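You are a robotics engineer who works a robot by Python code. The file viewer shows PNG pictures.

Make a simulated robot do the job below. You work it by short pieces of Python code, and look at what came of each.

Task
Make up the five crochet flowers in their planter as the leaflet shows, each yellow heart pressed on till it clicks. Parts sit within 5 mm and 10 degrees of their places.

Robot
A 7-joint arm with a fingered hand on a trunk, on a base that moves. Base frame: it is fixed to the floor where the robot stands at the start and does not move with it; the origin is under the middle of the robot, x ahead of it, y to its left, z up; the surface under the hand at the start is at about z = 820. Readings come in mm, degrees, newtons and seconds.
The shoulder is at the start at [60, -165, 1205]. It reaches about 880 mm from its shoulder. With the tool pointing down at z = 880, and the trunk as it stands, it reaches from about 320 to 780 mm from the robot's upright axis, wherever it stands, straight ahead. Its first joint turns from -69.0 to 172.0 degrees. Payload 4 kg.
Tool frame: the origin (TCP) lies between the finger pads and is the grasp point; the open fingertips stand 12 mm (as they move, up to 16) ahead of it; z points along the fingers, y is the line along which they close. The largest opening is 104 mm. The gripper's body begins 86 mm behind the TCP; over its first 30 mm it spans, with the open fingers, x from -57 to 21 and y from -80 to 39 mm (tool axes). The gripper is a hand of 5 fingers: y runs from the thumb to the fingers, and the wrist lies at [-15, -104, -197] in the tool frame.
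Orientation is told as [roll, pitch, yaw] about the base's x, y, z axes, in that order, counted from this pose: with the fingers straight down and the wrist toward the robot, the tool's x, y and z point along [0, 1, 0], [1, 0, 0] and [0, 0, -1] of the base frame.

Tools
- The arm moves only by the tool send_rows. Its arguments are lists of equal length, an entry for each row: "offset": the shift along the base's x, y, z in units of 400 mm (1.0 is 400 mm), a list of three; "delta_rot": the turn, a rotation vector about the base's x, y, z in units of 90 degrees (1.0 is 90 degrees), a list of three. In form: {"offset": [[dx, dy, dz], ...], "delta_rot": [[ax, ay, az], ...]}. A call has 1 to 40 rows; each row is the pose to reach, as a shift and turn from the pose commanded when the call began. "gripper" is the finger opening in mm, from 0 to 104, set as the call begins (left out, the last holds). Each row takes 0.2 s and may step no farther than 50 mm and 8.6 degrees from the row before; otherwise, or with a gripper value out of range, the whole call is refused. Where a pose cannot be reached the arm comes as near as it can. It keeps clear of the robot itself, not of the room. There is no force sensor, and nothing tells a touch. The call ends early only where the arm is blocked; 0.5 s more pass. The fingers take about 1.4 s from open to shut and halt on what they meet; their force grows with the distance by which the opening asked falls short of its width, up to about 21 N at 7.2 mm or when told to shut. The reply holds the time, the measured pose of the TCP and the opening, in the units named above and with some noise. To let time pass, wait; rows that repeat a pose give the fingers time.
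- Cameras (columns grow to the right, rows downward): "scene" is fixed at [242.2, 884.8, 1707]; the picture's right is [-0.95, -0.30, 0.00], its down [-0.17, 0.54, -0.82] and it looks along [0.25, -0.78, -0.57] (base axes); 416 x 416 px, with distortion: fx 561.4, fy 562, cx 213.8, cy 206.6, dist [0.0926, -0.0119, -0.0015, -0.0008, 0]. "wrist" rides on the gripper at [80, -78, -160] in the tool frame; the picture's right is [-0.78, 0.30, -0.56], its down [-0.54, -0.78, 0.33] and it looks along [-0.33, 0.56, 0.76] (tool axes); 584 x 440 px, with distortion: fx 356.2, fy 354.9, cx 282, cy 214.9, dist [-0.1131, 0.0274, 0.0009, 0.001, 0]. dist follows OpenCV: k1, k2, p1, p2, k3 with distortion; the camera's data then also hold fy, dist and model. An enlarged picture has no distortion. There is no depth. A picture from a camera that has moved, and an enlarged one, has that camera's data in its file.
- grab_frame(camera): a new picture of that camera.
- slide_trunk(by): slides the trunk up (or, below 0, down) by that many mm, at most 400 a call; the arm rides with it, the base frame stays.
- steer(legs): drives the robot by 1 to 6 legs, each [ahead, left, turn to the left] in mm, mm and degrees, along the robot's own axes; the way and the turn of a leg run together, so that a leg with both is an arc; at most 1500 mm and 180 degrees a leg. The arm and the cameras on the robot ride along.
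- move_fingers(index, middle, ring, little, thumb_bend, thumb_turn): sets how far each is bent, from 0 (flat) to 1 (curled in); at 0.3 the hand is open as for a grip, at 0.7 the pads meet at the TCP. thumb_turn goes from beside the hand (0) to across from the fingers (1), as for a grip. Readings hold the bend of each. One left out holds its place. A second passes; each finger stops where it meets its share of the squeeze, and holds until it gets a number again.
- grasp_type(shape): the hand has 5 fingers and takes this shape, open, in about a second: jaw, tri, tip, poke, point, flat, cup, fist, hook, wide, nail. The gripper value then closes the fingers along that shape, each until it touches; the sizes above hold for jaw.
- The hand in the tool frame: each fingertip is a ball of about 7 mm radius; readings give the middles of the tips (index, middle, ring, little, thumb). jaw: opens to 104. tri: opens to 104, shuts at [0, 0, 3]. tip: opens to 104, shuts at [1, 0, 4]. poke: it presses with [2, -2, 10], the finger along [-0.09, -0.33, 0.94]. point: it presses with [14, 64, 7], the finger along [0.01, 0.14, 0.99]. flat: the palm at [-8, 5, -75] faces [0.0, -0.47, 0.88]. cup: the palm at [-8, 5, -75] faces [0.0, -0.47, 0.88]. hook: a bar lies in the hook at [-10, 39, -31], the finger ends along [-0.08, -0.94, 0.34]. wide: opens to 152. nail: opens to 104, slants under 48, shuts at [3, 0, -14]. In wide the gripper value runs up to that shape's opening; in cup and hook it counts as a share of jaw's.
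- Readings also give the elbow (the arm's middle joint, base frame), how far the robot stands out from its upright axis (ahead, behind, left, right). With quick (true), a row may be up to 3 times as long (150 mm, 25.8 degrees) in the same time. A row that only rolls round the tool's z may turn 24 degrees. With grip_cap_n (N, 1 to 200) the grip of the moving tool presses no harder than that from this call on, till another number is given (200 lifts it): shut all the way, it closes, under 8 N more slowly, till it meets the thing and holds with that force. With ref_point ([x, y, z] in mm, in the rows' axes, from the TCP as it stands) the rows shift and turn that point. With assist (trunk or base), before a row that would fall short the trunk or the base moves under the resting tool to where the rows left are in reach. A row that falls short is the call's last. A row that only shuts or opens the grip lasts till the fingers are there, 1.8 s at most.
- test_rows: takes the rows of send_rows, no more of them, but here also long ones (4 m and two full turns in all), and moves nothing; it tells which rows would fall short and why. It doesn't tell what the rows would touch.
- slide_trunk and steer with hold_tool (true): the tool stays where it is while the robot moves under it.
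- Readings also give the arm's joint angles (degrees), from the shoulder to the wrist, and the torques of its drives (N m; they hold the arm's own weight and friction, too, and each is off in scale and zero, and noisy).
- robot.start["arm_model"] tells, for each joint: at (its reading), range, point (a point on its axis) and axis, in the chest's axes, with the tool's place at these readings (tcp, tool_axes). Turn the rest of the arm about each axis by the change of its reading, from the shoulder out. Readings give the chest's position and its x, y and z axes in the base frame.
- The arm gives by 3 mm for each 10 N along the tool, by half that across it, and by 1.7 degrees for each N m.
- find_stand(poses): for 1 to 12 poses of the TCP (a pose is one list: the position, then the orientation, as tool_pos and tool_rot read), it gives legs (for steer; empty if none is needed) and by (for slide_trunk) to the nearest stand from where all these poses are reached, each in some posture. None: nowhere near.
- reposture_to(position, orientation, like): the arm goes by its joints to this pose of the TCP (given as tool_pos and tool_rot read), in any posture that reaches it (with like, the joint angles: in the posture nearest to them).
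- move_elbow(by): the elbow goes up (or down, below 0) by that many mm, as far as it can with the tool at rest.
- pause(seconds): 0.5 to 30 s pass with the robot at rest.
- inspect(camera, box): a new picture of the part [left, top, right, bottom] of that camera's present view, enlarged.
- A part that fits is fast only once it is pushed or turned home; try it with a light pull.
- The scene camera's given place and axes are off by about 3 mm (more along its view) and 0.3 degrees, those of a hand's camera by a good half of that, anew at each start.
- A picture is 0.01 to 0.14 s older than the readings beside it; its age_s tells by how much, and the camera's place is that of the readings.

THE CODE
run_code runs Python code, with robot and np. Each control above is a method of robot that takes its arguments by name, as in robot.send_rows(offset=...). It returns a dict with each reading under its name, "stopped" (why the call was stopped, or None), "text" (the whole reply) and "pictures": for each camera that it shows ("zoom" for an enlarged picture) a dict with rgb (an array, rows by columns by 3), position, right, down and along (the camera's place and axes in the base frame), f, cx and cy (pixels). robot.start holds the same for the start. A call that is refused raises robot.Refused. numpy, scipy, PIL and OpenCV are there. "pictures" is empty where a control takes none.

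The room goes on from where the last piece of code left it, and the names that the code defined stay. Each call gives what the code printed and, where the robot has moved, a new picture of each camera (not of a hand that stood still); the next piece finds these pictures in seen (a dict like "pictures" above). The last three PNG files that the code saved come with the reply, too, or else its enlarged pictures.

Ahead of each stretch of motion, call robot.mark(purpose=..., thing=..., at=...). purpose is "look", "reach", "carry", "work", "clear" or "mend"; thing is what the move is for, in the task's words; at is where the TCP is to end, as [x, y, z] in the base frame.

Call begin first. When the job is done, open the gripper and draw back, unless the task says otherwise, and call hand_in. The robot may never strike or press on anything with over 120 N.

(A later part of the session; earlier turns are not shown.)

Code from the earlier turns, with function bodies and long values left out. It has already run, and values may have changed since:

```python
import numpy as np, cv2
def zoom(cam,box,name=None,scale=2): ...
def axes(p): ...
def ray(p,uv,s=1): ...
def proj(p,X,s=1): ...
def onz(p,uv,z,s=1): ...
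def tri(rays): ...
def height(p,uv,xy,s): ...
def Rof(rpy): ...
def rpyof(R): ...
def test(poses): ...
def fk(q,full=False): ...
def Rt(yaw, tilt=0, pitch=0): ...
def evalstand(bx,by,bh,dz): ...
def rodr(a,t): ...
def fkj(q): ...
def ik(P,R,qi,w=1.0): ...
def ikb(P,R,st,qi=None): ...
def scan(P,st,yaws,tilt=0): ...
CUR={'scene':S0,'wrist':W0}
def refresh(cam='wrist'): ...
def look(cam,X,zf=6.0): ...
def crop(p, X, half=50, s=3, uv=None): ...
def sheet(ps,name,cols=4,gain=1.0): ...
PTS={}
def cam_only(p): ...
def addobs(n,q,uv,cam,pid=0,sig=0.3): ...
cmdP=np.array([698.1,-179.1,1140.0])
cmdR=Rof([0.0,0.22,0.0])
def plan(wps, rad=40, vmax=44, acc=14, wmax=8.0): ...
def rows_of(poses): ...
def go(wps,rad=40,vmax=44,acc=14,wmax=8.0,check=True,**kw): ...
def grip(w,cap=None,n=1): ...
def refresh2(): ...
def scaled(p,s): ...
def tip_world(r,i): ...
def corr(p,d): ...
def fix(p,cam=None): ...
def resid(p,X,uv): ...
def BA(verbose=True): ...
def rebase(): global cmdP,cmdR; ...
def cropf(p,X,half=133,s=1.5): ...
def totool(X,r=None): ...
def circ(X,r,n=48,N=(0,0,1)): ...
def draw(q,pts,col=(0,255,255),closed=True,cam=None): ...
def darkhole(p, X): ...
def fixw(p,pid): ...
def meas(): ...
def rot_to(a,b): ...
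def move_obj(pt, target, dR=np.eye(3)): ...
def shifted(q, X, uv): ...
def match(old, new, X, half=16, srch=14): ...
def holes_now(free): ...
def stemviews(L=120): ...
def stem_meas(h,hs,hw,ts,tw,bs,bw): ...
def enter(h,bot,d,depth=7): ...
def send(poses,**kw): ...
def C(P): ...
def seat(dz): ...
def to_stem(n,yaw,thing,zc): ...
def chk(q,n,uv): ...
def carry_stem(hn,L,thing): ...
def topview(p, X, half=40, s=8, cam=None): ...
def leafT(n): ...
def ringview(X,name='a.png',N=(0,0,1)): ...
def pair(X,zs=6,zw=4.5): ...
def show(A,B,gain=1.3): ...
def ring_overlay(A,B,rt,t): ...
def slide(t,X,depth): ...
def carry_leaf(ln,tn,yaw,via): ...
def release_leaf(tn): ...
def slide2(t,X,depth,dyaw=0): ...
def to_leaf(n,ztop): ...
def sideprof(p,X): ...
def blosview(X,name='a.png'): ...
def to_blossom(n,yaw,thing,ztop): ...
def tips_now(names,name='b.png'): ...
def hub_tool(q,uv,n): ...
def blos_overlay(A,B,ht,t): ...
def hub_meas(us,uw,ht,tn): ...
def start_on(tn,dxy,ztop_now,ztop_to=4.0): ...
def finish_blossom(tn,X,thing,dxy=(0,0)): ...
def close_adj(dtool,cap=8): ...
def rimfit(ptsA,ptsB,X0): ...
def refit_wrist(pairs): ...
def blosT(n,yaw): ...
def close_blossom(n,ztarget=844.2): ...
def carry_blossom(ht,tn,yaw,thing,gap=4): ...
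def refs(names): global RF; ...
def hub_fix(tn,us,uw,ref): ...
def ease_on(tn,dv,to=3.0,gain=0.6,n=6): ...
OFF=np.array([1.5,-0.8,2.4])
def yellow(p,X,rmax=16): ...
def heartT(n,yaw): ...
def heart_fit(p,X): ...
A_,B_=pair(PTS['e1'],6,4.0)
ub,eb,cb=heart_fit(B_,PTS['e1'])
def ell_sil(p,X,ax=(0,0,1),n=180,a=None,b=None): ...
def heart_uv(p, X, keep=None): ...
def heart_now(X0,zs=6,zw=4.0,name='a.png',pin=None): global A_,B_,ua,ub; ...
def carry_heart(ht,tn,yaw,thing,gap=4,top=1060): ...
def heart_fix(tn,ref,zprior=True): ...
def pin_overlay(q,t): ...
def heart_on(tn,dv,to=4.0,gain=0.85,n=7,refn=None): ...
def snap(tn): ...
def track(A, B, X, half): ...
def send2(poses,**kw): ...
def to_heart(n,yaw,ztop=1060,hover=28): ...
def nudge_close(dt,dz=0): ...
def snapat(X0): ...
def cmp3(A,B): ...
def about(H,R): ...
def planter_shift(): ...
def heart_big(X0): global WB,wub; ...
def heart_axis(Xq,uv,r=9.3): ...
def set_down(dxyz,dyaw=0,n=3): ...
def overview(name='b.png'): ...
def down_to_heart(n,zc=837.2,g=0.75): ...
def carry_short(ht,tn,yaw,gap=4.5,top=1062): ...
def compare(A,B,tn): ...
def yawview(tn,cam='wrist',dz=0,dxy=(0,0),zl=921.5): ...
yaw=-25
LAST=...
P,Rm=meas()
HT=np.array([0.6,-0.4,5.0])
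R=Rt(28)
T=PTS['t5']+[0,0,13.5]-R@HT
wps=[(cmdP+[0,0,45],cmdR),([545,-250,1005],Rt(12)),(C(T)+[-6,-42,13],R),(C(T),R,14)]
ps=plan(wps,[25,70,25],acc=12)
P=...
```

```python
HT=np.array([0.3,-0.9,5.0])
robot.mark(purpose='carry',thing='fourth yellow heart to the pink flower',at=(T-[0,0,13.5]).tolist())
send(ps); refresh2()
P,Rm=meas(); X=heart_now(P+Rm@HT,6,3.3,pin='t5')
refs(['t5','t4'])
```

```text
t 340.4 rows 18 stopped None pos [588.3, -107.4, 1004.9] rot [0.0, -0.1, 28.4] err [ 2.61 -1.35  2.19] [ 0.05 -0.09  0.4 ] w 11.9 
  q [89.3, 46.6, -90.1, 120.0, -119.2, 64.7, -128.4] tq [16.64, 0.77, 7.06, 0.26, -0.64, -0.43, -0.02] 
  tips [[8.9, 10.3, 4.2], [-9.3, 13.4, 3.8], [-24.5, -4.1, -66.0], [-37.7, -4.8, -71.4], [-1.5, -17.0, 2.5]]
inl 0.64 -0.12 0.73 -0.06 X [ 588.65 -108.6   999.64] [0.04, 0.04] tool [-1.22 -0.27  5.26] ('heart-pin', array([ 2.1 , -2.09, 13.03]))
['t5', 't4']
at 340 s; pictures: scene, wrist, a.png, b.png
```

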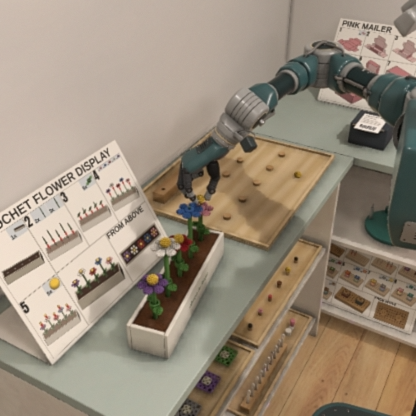

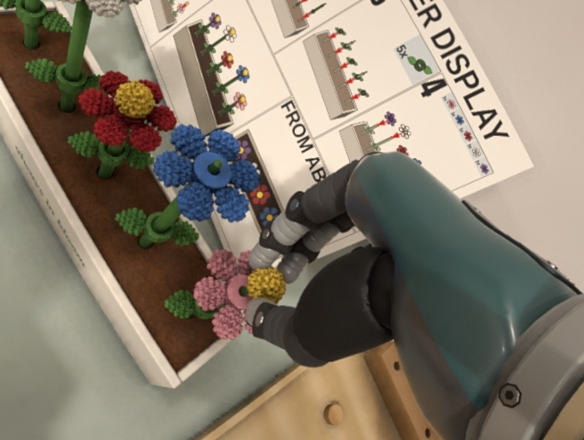

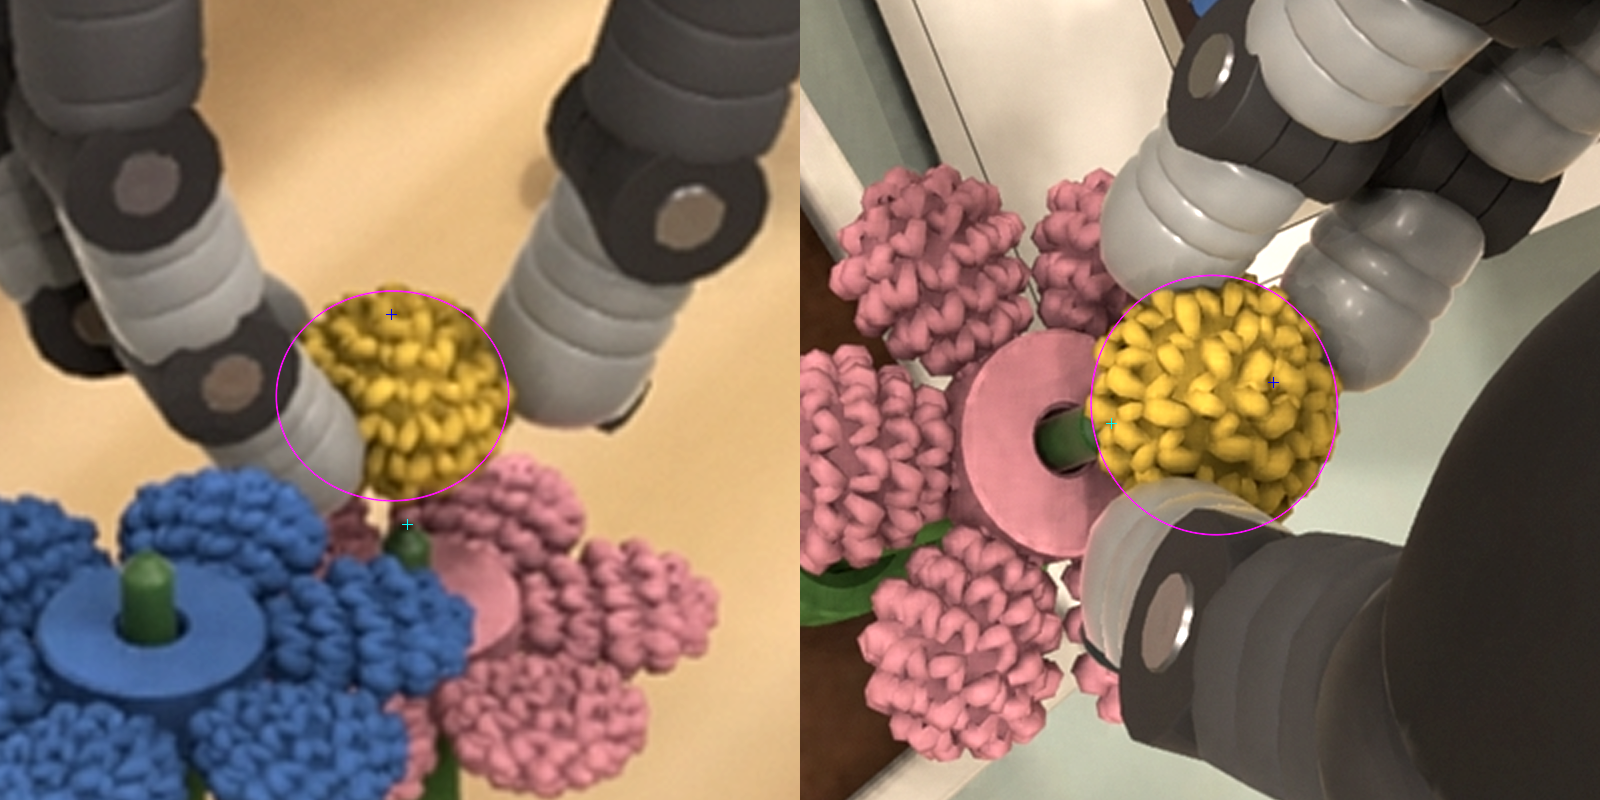

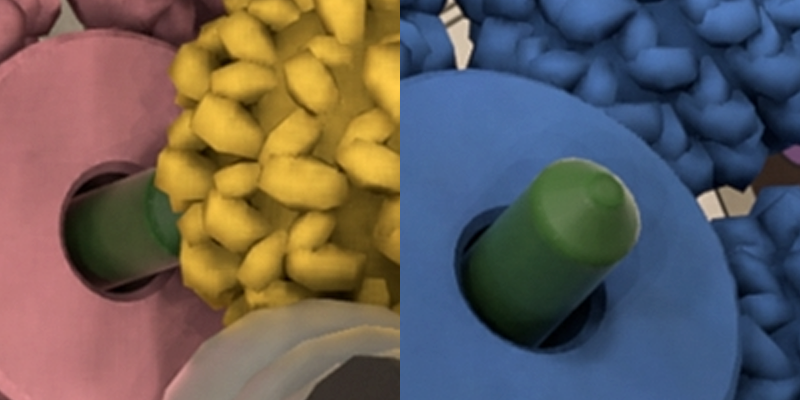

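```python
HT=np.array([-0.5,-0.5,5.2])
dv,B2=heart_fix('t5',{'t4':(203,190)})
A=dict(A_); A['rgb']=A['rgb'].copy(); B2['rgb']=B2['rgb'].copy()
pin_overlay(A,PTS['t5']); pin_overlay(B2,PTS['t5']); sheet([A,B2],'c.png',2,1.3)
X=heart_on('t5',dv,8.3,gain=0.75,n=6); refs(['t4'])
```

```text
refit [-0.06  0.31  0.04 -0.04 -0.01 -0.01] [ 0.   -0.01]
heart-tip [ 2.13 -2.49 12.67] [0.1, 0.1] tool [-1.59 -0.43  5.63]
at the read height 13.092525079332063 scene [ 2.03 -1.97 13.09] wrist [ 1.75 -2.38 13.09]
t 342.0 rows 6 stopped None pos [586.4, -104.4, 1000.9] rot [0.0, -0.1, 28.4] err [ 2.31 -0.22  2.56] [ 0.05 -0.09  0.4 ] w 10.6 
  q [88.8, 46.1, -90.4, 120.2, -120.2, 64.7, -127.6] tq [15.65, -0.27, 6.8, -0.23, -0.53, -0.54, -0.09] 
  tips [[9.4, 10.4, 4.2], [-9.3, 12.5, 3.8], [-24.5, -4.1, -66.0], [-37.7, -4.8, -71.4], [0.5, -16.9, 2.2]]
inl 0.58 -0.11 0.72 -0.03 X [ 586.96 -105.75  994.7 ] [0.26, 0.26] tool [-1.45 -0.16  6.2 ] ('heart-pin', array([0.4 , 0.76, 8.09]))
['t4']
at 342 s; pictures: scene, wrist, c.png, a.png, b.png
```

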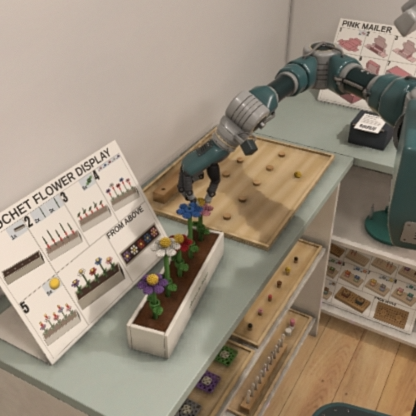

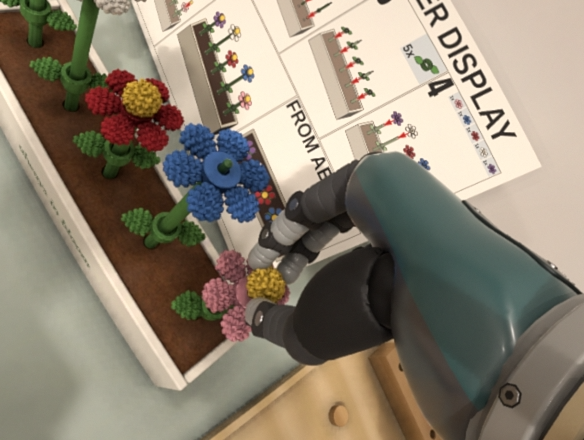

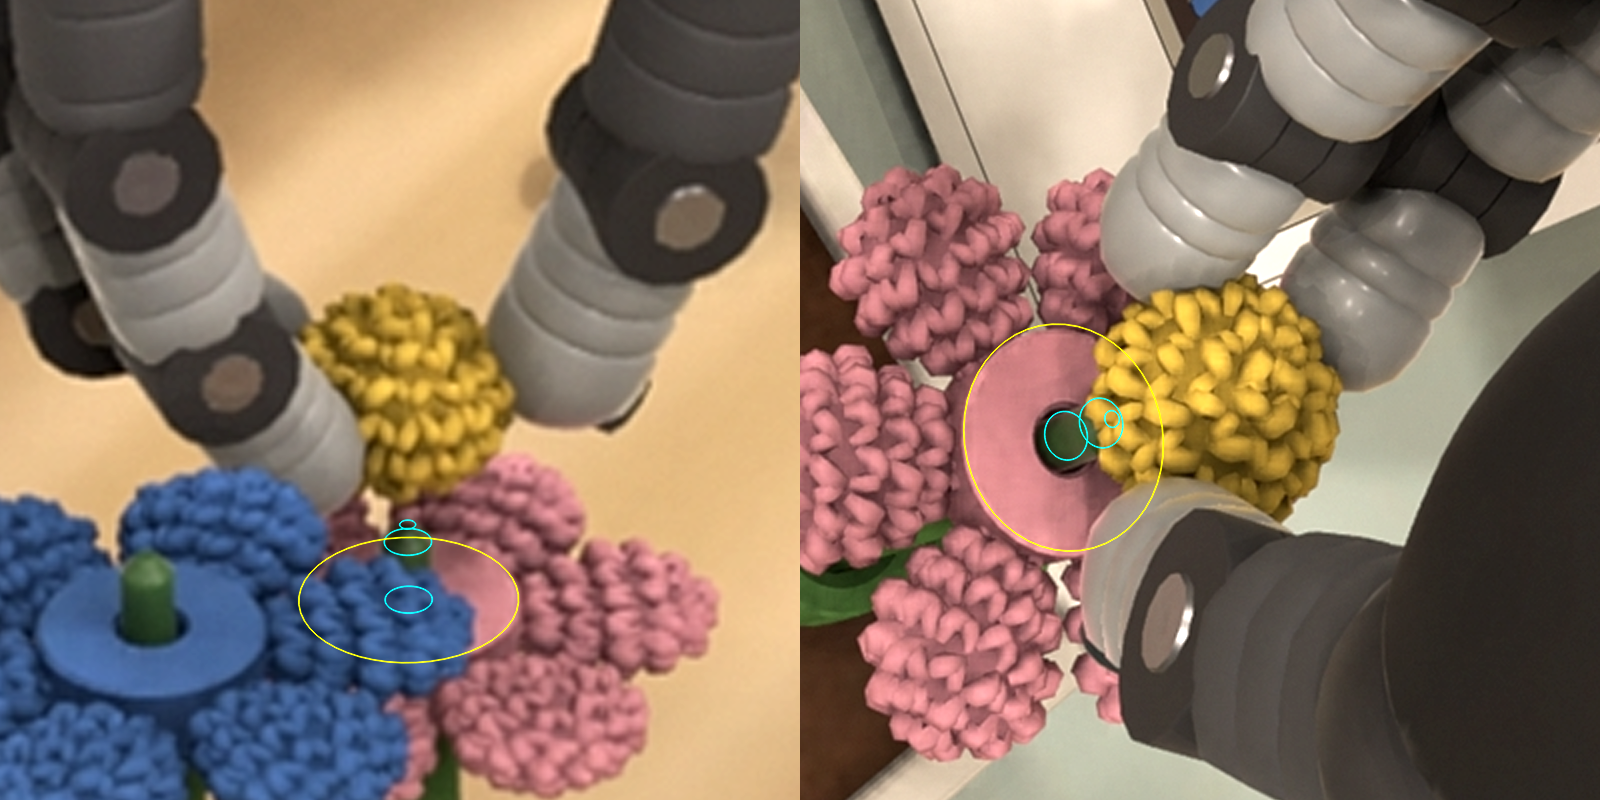

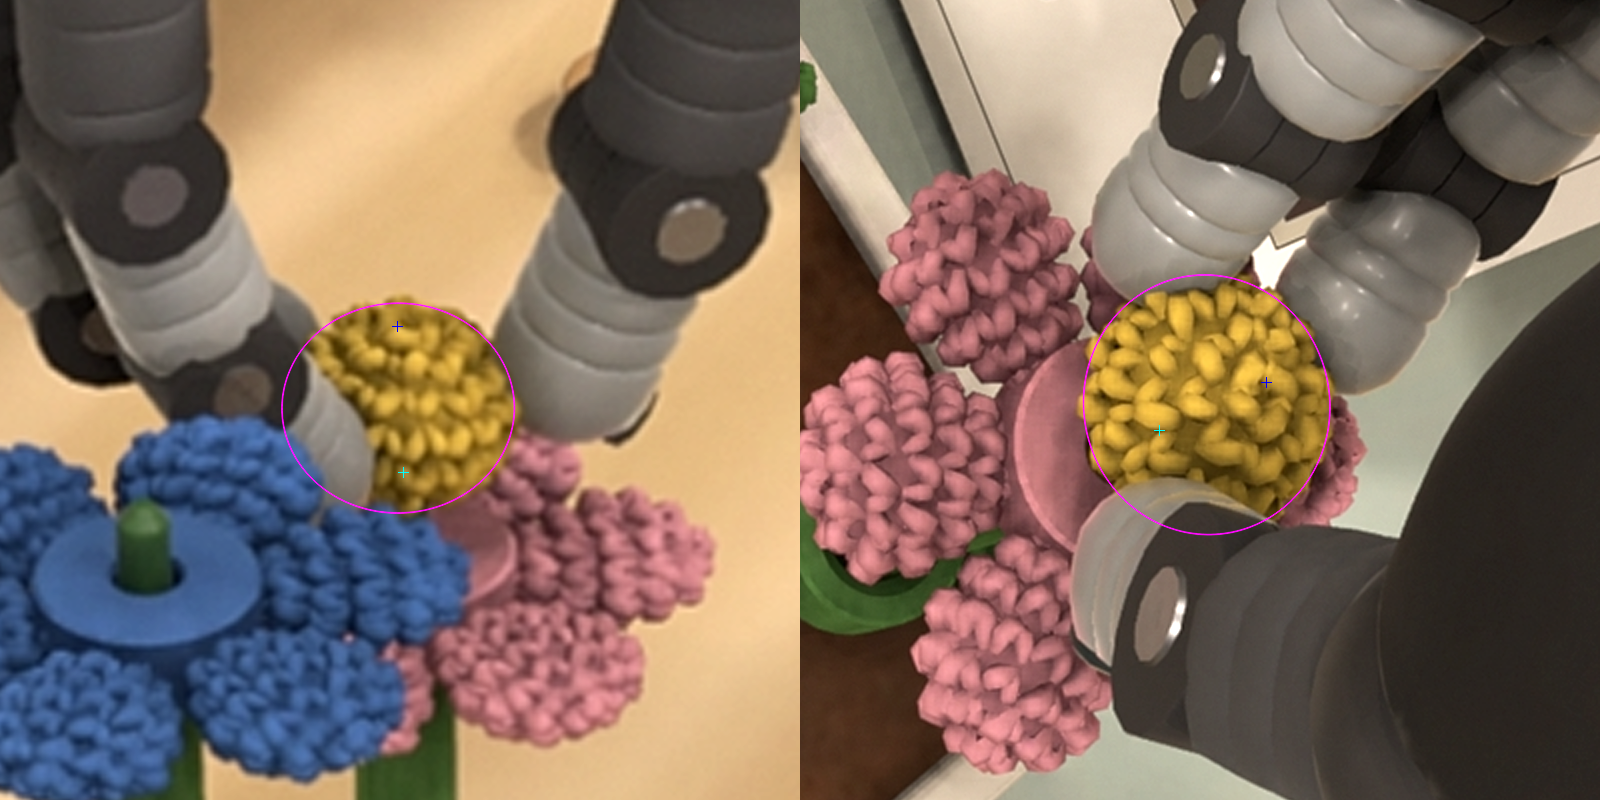

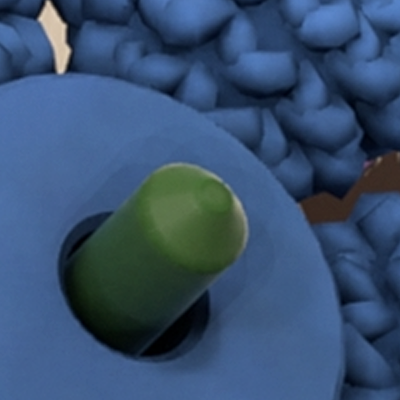

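```python
dv,B2=heart_fix('t5',{'t4':(213,194)})
robot.mark(purpose='work',thing='press the fourth yellow heart onto the pink flower',at=(PTS['t5']+[0,0,4]).tolist())
Sa=snap('t5'); P0=cmdP.copy(); d=np.r_[-0.5*dv[:2],-(dv[2]+0.5+2.5)]
send([(P0+d*[min(2.5*u,1),min(2.5*u,1),u],cmdR) for u in (0.08,0.22,0.4,0.6,0.82,1.0)]); refresh2()
S1=snap('t5'); compare(Sa,S1,'t5')
X=heart_now(PTS['t5']+[0,0,-1],6,3.3,pin='t5')
```

```text
refit [-0.36  0.2  -0.02 -0.02 -0.04 -0.01] [ 0.01 -0.  ]
heart-tip [0.17 0.77 7.92] [0.03, 0.03] tool [-1.33 -0.36  6.37]
at the read height 9.092525079332063 scene [-0.36  2.38  9.09] wrist [-0.61  1.02  9.09]
t 343.6 rows 6 stopped None pos [585.2, -105.2, 990.2] rot [-0.1, -0.1, 28.4] err [ 1.19 -0.63  2.78] [-0.04 -0.14  0.4 ] w 12.1 
  q [87.6, 46.2, -91.0, 120.2, -121.8, 63.9, -127.2] tq [14.47, 0.41, 5.73, 0.17, -0.49, -0.36, -0.06] 
  tips [[9.0, 10.4, 3.7], [-9.3, 12.5, 3.8], [-24.5, -4.1, -66.0], [-37.7, -4.8, -71.4], [0.5, -16.9, 2.2]]
 heart (2.04, -4.96, 0.41) petals [(0.66, -1.28, 0.91), (0.47, -1.28, 0.9), (0.77, -1.4, 0.58)]
inl 0.55 -0.06 0.74 0.06 X [ 586.65 -107.74  984.05] [0.17, 0.17] tool [-2.91  0.05  6.16] ('heart-pin', array([ 0.09, -1.24, -2.56]))
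at 344 s; pictures: scene, wrist, a.png
```

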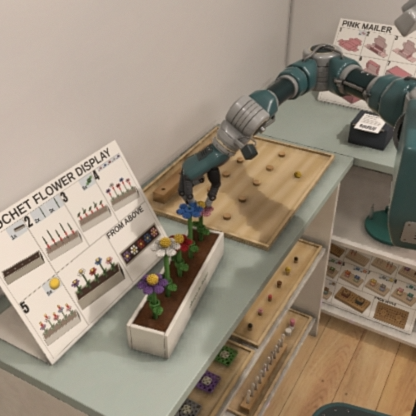

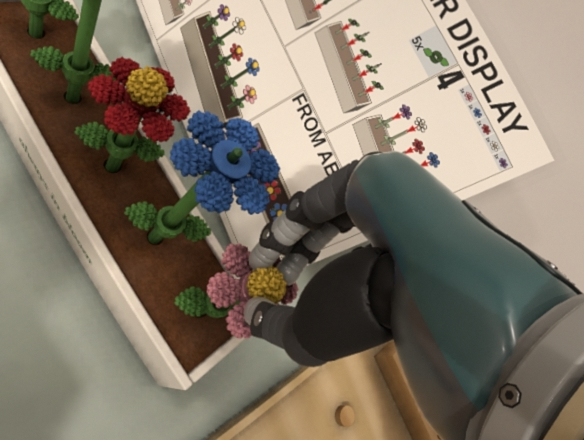

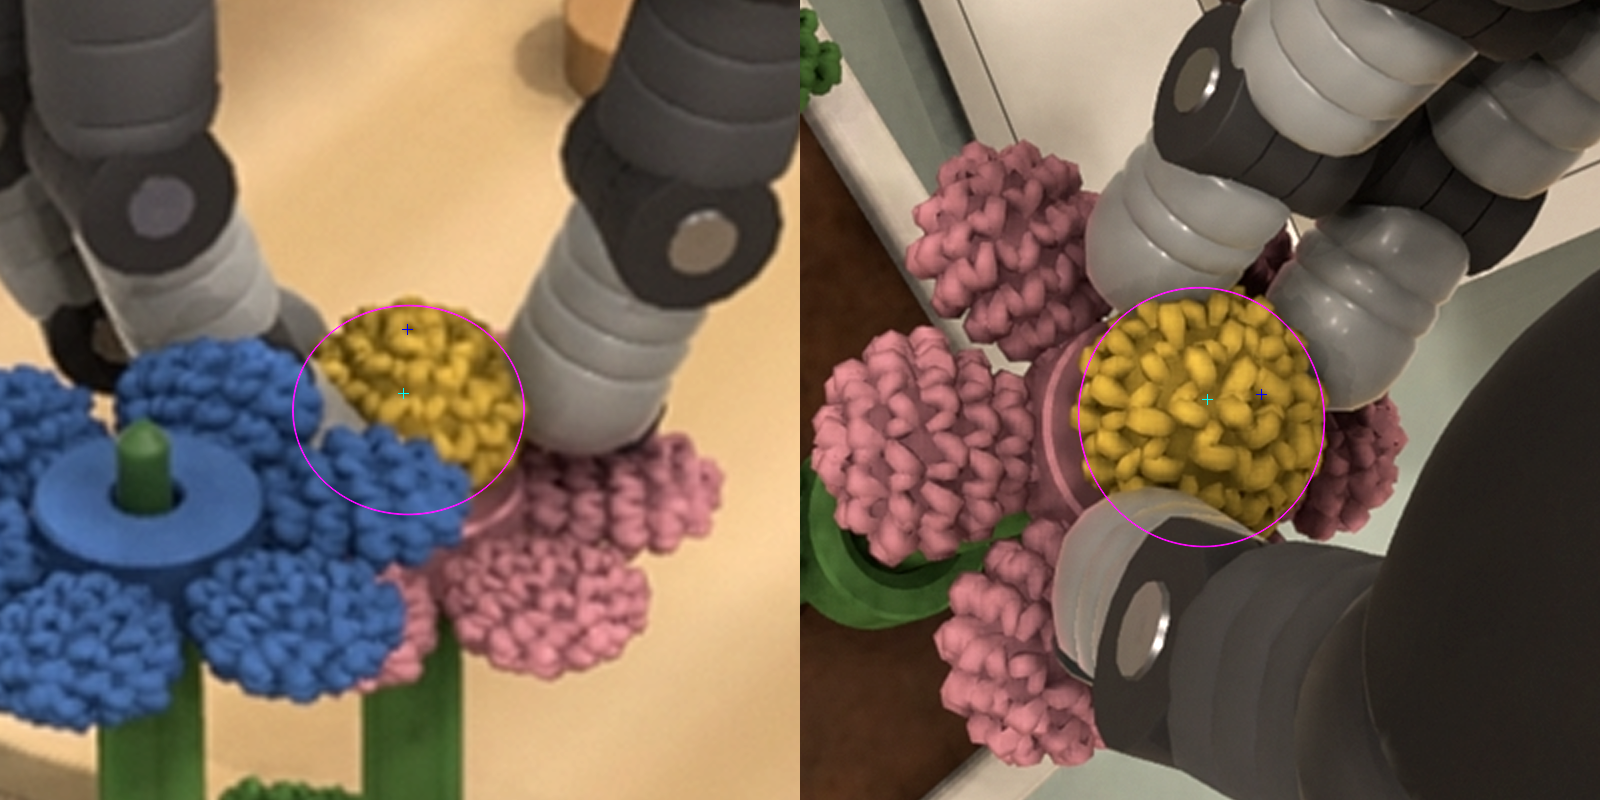

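```python
def wsnap(tn):
    X0=PTS[tn]+[0,0,-3]; return fix(cropf(look('wrist',X0,3.3),X0,200,2))
W1=wsnap('t5')
P0=cmdP.copy()
send([(P0+np.array([0,0,-8.0])*u,cmdR) for u in (0.1,0.35,0.65,0.9,1.0)],gripper=0,grip_cap_n=14); refresh2()
S2=snap('t5'); compare(S1,S2,'t5'); W2=wsnap('t5')
robot.mark(purpose='work',thing='light pull on the fourth yellow heart',at=(PTS['t5']+[0,0,8]).tolist())
P0=cmdP.copy()
send([(P0+[min(z/9,1)*0.3,0,z],cmdR) for z in (2.5,6,9,11.5,13.0)]); refresh2()
S3=snap('t5'); compare(S1,S3,'t5'); W3=wsnap('t5')
sheet([S2,S3,W2,W3],'a.png',2,1.3)
```

```text
t 344.9 rows 5 stopped None pos [586.5, -103.9, 987.4] rot [0.0, -0.2, 28.4] err [2.49 0.67 7.98] [ 0.09 -0.18  0.4 ] w 12.2 
  q [87.2, 46.2, -91.0, 119.8, -122.1, 63.5, -127.4] tq [9.66, 0.47, 2.17, -0.28, 0.28, 0.38, -0.21] 
  tips [[9.0, 10.4, 3.7], [-9.3, 12.5, 3.8], [-24.5, -4.1, -66.0], [-37.7, -4.8, -71.4], [0.1, -15.5, 1.7]]
 heart (-2.0, -0.46, 0.88) petals [(-1.52, 0.12, 0.94), (-1.52, -0.12, 0.92), (-1.54, -0.23, 0.77)]
t 346.3 rows 5 stopped None pos [586.3, -105.1, 995.1] rot [-0.1, 0.2, 28.4] err [ 1.99 -0.53  2.68] [-0.18  0.13  0.4 ] w 12.2 
  q [88.1, 46.2, -90.5, 120.1, -120.5, 64.5, -127.7] tq [16.7, 0.76, 7.22, 0.75, -0.5, -0.44, -0.08] 
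  tips [[9.0, 10.4, 3.7], [-9.3, 12.5, 3.8], [-24.5, -4.1, -66.0], [-37.7, -4.8, -71.4], [-0.2, -15.3, 2.9]]
 heart (-0.6, 6.23, 0.92) petals [(-0.27, 6.64, 0.96), (-0.34, 6.61, 0.9), (-0.27, 6.55, 0.87)]
at 346 s; pictures: scene, wrist, a.png
```

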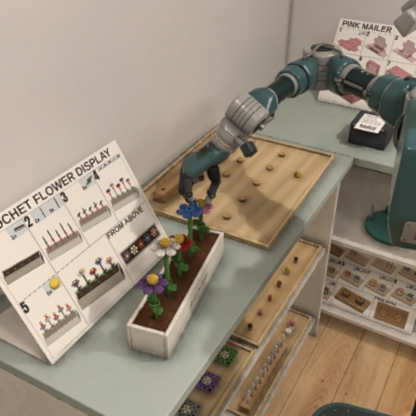

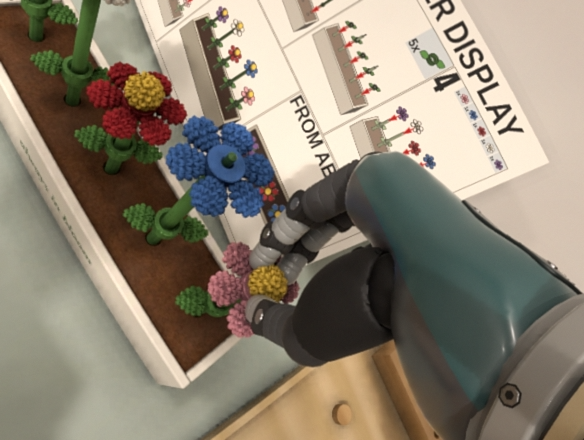

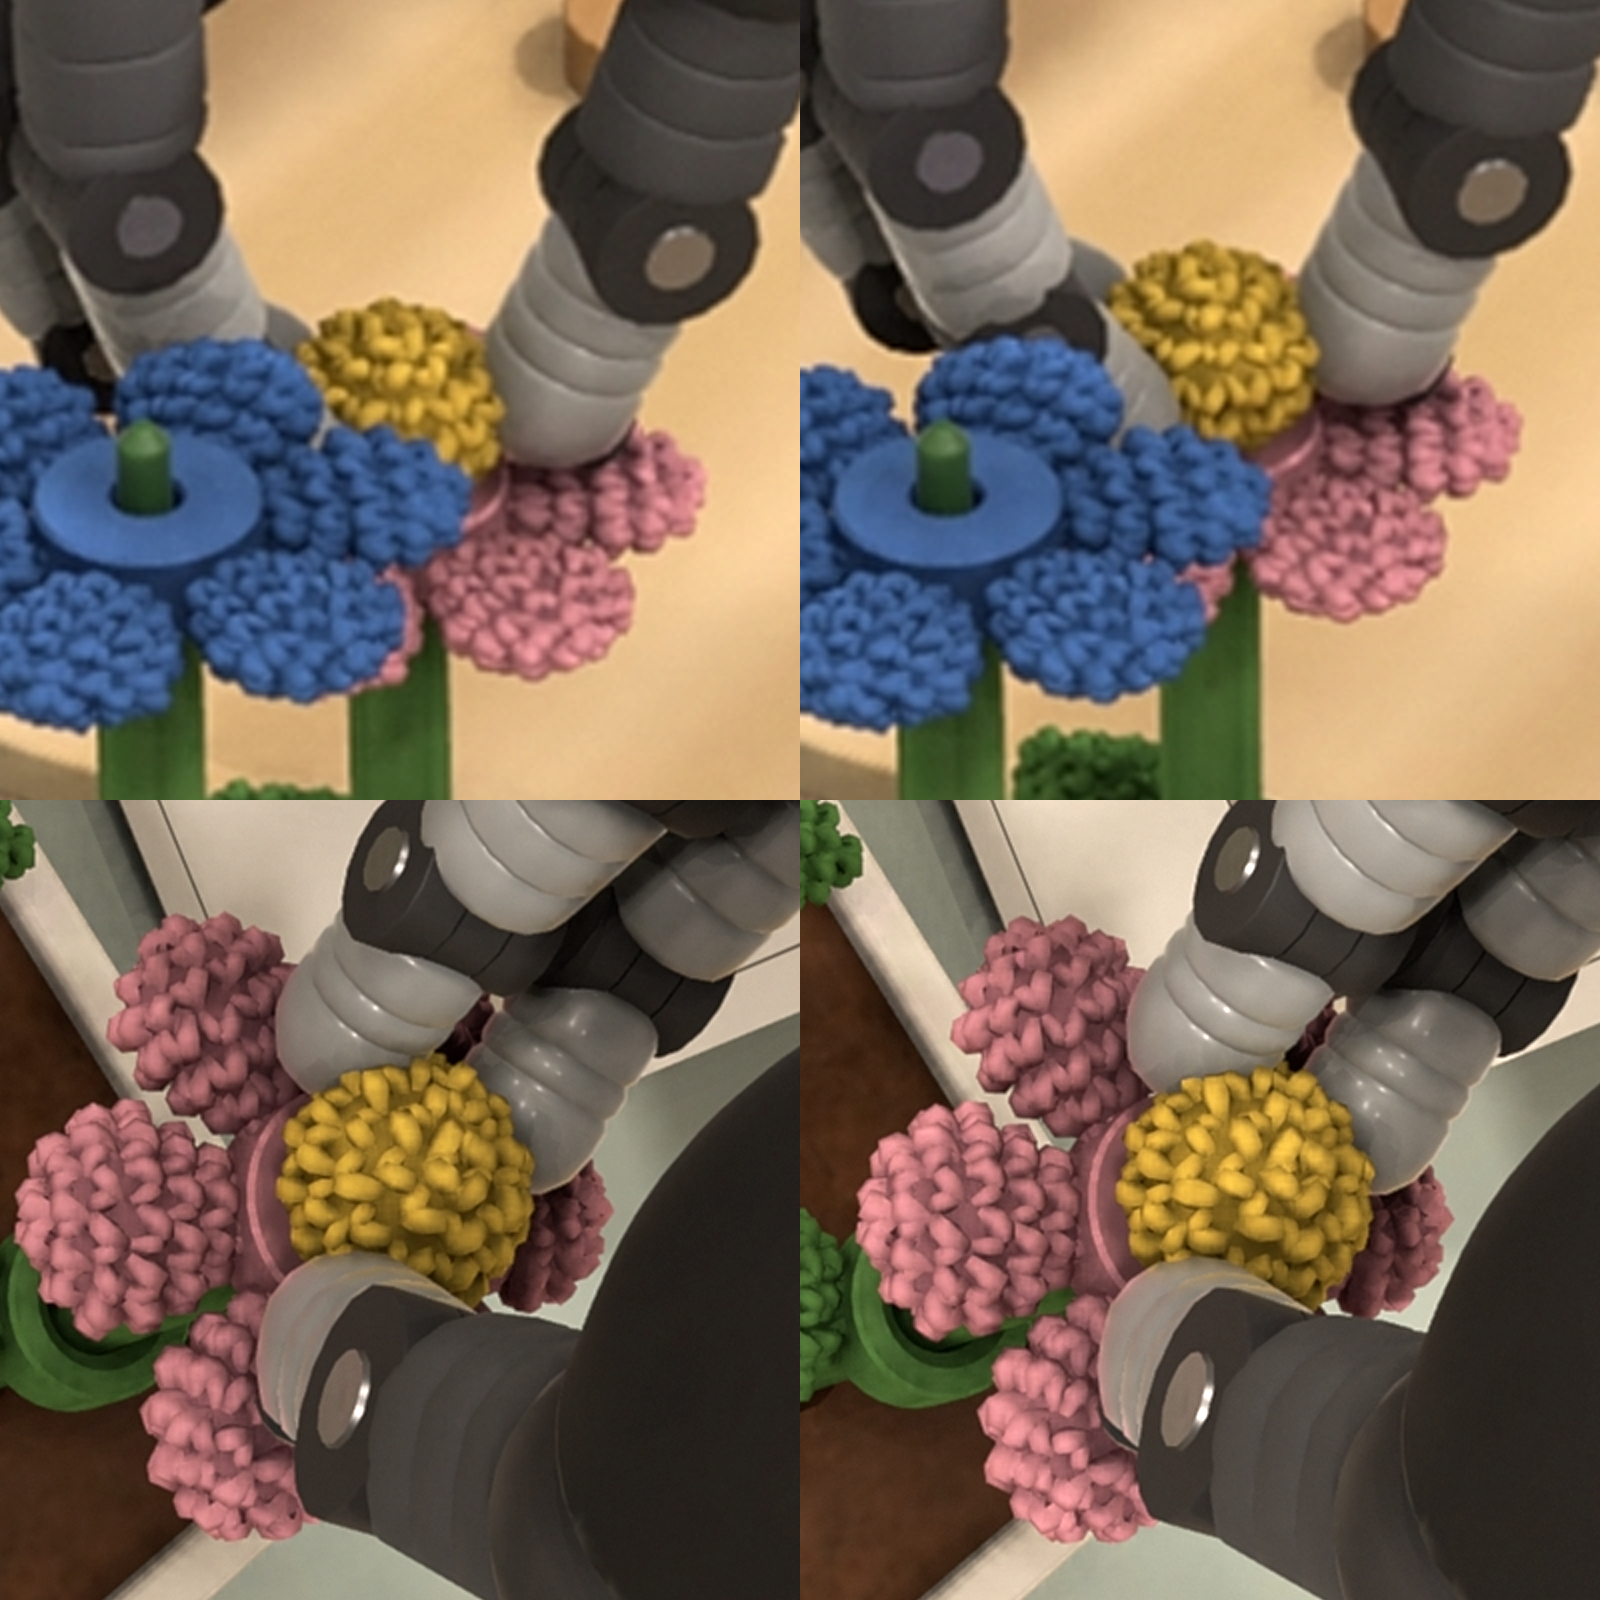

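```python
robot.mark(purpose='work',thing='set the pink flower back down in its hole',at=(PTS['t5']+[0,0,3]).tolist())
set_down([0,-0.3,-7.0],0,4); refresh2()
S4=snap('t5'); compare(S1,S4,'t5')
robot.mark(purpose='clear',thing='pink flower with its heart',at=[586,-107,1020])
grip(36,7)
yaw=-15; T=heartT('e4',yaw); R=Rt(yaw)
robot.mark(purpose='reach',thing='fifth yellow heart',at=T.tolist())
go([(cmdP+[0,0,38],cmdR),([545,-250,1005],Rt(12)),(C(T+[6,22,80]),R),(C(T+[0,0,28]),R,25)],[12,70,30]); refresh2()
X=heart_now(PTS['e4'],6,4.5); print('tool by wrist',totool(onz(B_,ub,835.55)))
overview()
```

```text
t 347.3 rows 4 stopped None pos [585.2, -104.8, 989.5] rot [0.0, 0.2, 28.4] err [0.89 0.07 4.08] [-0.09  0.18  0.4 ] w 12.2 
  q [87.4, 46.2, -90.8, 120.0, -121.5, 64.0, -127.6] tq [15.15, 0.88, 6.43, 0.57, -0.54, -0.5, -0.02] 
  tips [[9.0, 10.4, 3.7], [-9.3, 12.5, 3.8], [-24.5, -4.1, -66.0], [-37.7, -4.8, -71.4], [-0.2, -15.3, 2.9]]
 heart (-0.95, -0.0, 0.92) petals [(-0.48, 0.47, 0.94), (-0.57, 0.46, 0.88), (-0.58, 0.23, 0.86)]
t 349.0 rows 1 stopped None pos [585.1, -104.7, 989.1] rot [0.0, 0.3, 28.4] err [0.79 0.17 3.68] [-0.14  0.26  0.4 ] w 36.8 
  q [87.3, 46.2, -90.8, 120.0, -121.5, 64.0, -127.6] tq [16.39, 0.57, 6.78, 0.27, -0.62, -0.46, -0.04] 
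  tips [[8.6, 25.5, 3.9], [-9.2, 25.1, 3.6], [-24.5, -8.1, -56.2], [-35.6, -8.0, -62.0], [-0.4, -26.5, 2.7]]
t 352.8 rows 16 stopped None pos [434.1, -548.3, 867.6] rot [-0.1, 0.1, -14.4] err [2.52 0.29 2.  ] [-0.07  0.12  0.6 ] w 36.4 
  q [79.9, 109.2, -109.6, 117.2, -130.0, 31.7, -135.0] tq [2.72, 3.43, 6.44, 1.0, -0.41, -0.51, -0.02] 
  tips [[8.6, 25.5, 3.9], [-9.2, 25.1, 3.6], [-25.2, -7.4, -55.2], [-35.6, -8.0, -62.0], [-0.4, -26.5, 2.7]]
inl 0.99 -0.1 0.95 0.21 X [ 433.93 -551.6   834.43] [0.05, 0.05] tool [-3.19  0.71 33.17] 
tool by wrist [-2.72  0.22 32.05]
at 353 s; pictures: scene, wrist, a.png, b.png
```

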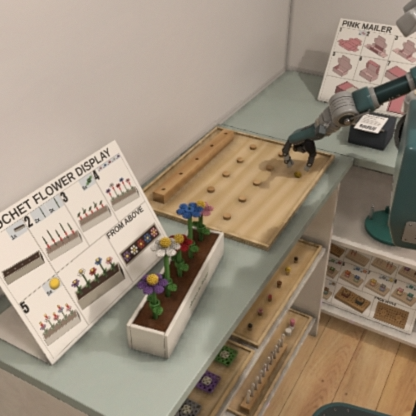

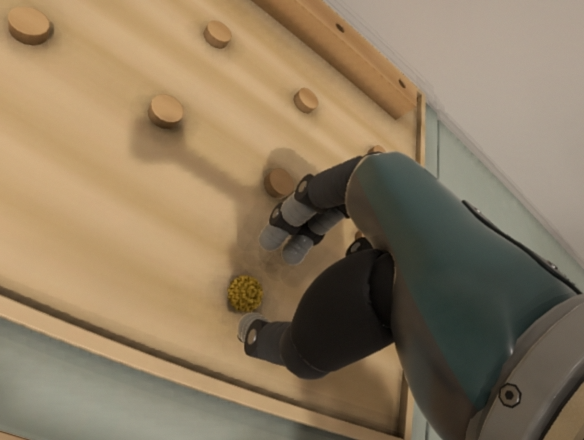

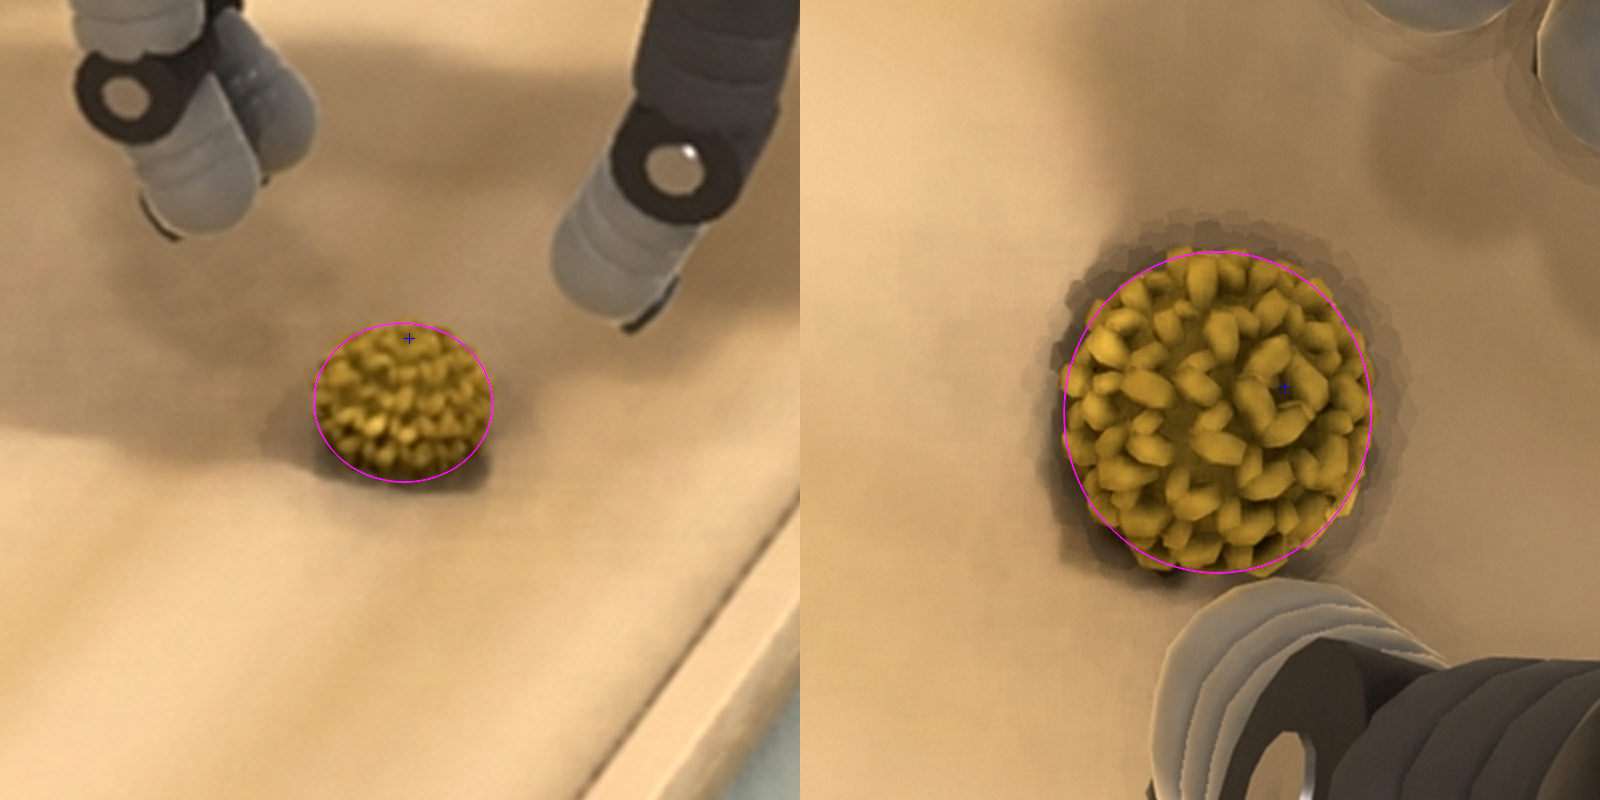

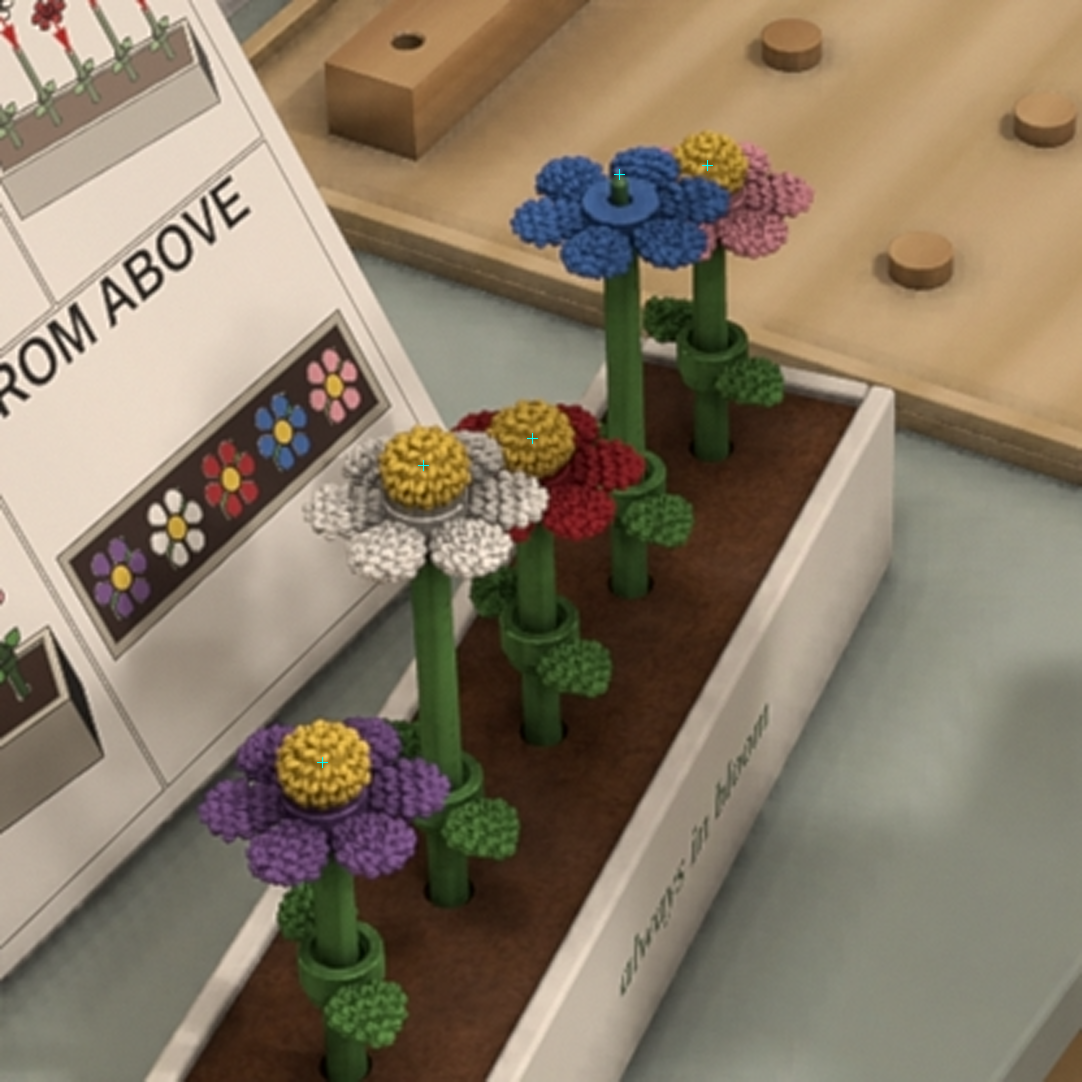

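```python
down_to_heart('e4',837.0,0.55)
```

```text
t 354.0 rows 5 stopped None pos [433.5, -550.6, 840.3] rot [-0.1, 0.1, -14.4] err [ 1.57 -0.26  3.3 ] [-0.07  0.12  0.6 ] w 36.4 
  q [81.6, 107.1, -115.5, 114.5, -135.7, 28.3, -130.3] tq [1.87, 3.08, 6.06, 0.89, -0.23, -0.43, -0.08] 
  tips [[8.6, 25.5, 3.9], [-9.2, 25.1, 3.6], [-25.2, -7.4, -55.2], [-35.6, -8.0, -62.0], [-0.4, -26.5, 2.7]]
inl 0.99 -0.01 0.91 0.26 X [ 433.14 -549.13  835.74] [0.57, 0.57] tool [ 1.35 -0.7   4.56] 
tool by wrist [ 1.28 -1.24  4.75]
at 354 s; pictures: scene, wrist, a.png
```

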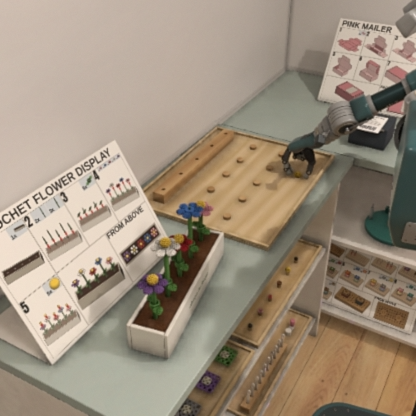

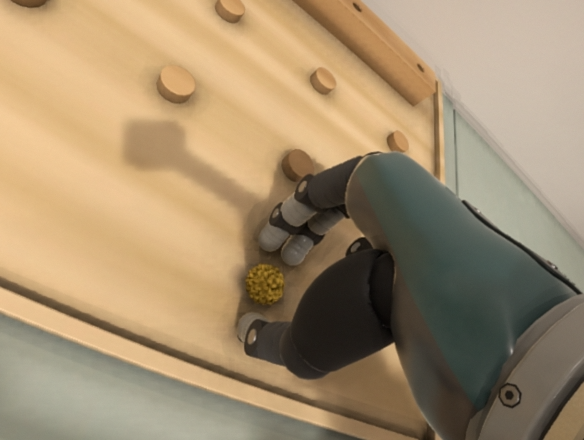

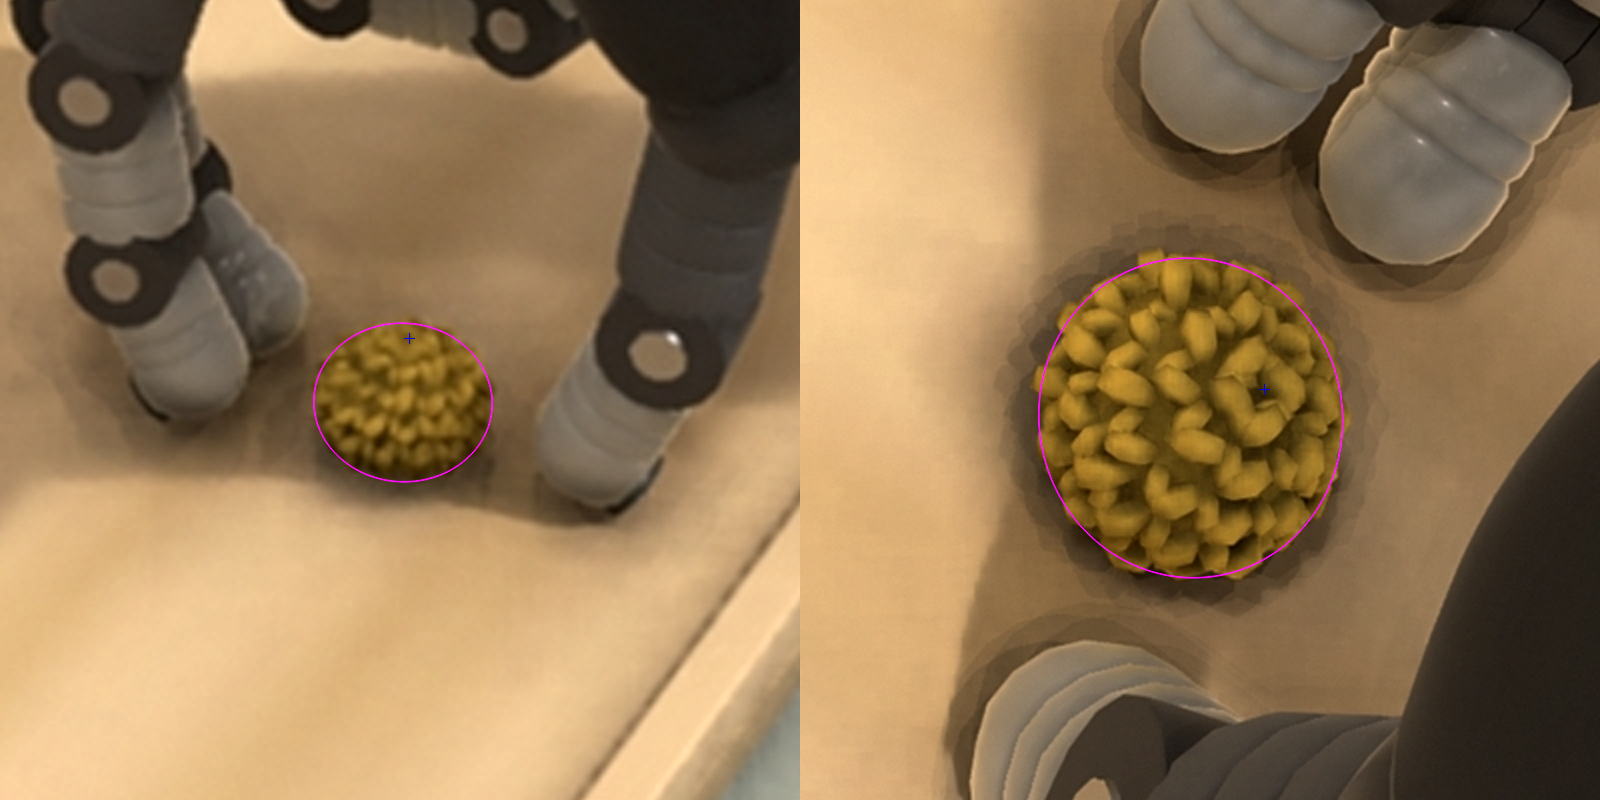

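```python
grip(0,7,n=3); refresh2()
if LAST['width']>16:
    LAST=robot.pause(seconds=0.5); print(LAST['width']); r=robot.grab_frame(camera='scene'); CUR['scene']=r['pictures']['scene']; refresh2()
P,Rm=meas(); X=heart_now(P+Rm@np.array([0.4,-0.6,4.8]))
HT=np.array([0.7,-0.6,5.0])
R=Rt(28); T=PTS['t4']+[0,0,13.5]-R@HT
wps=[(cmdP+[0,0,45],cmdR),([545,-215,1040],Rt(14)),(C(T)+[-10,-42,14],R),(C(T)+[-0.7,0.5,0],R,14)]
ps=plan(wps,[25,70,25],acc=12); print(len(ps),test(ps)['text'][:30])
for P,Rr in ps: print(np.round(P+OFF+Rr@HT),end=' ')
```

```text
t 355.7 rows 3 stopped None pos [433.3, -550.5, 840.3] rot [-0.1, 0.1, -14.4] err [ 1.37 -0.16  3.3 ] [-0.07  0.12  0.6 ] w 14.4 
  q [81.6, 107.1, -115.5, 114.6, -135.8, 28.4, -130.2] tq [2.71, 2.67, 5.44, 0.98, -0.3, -0.3, -0.03] 
  tips [[8.7, 12.4, 4.0], [-8.1, 12.6, 4.2], [-25.3, -7.5, -60.3], [-35.1, -8.6, -66.8], [0.2, -16.7, 3.1]]
inl 0.69 -0.06 0.61 0.15 X [ 432.03 -549.56  836.07] [0.54, 0.54] tool [ 0.6  -1.46  4.23] 
18 every row is in reach
fingerti
[ 433. -550.  844.] [ 433. -549.  865.] [ 440. -530.  889.] [ 452. -493.  906.] [ 465. -456.  924.] [ 477. -419.  941.] [ 490. -381.  959.] [ 502. -344.  977.] [ 515. -307.  994.] [ 527. -270. 1012.] [ 540. -231. 1027.] [ 551. -191. 1038.] [ 562. -150. 1046.] [ 572. -110. 1051.] [ 579.  -80. 1051.] [ 583.  -61. 1047.] [ 586.  -48. 1043.] [ 588.  -40. 1040.]
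at 356 s; pictures: scene, wrist, a.png
```

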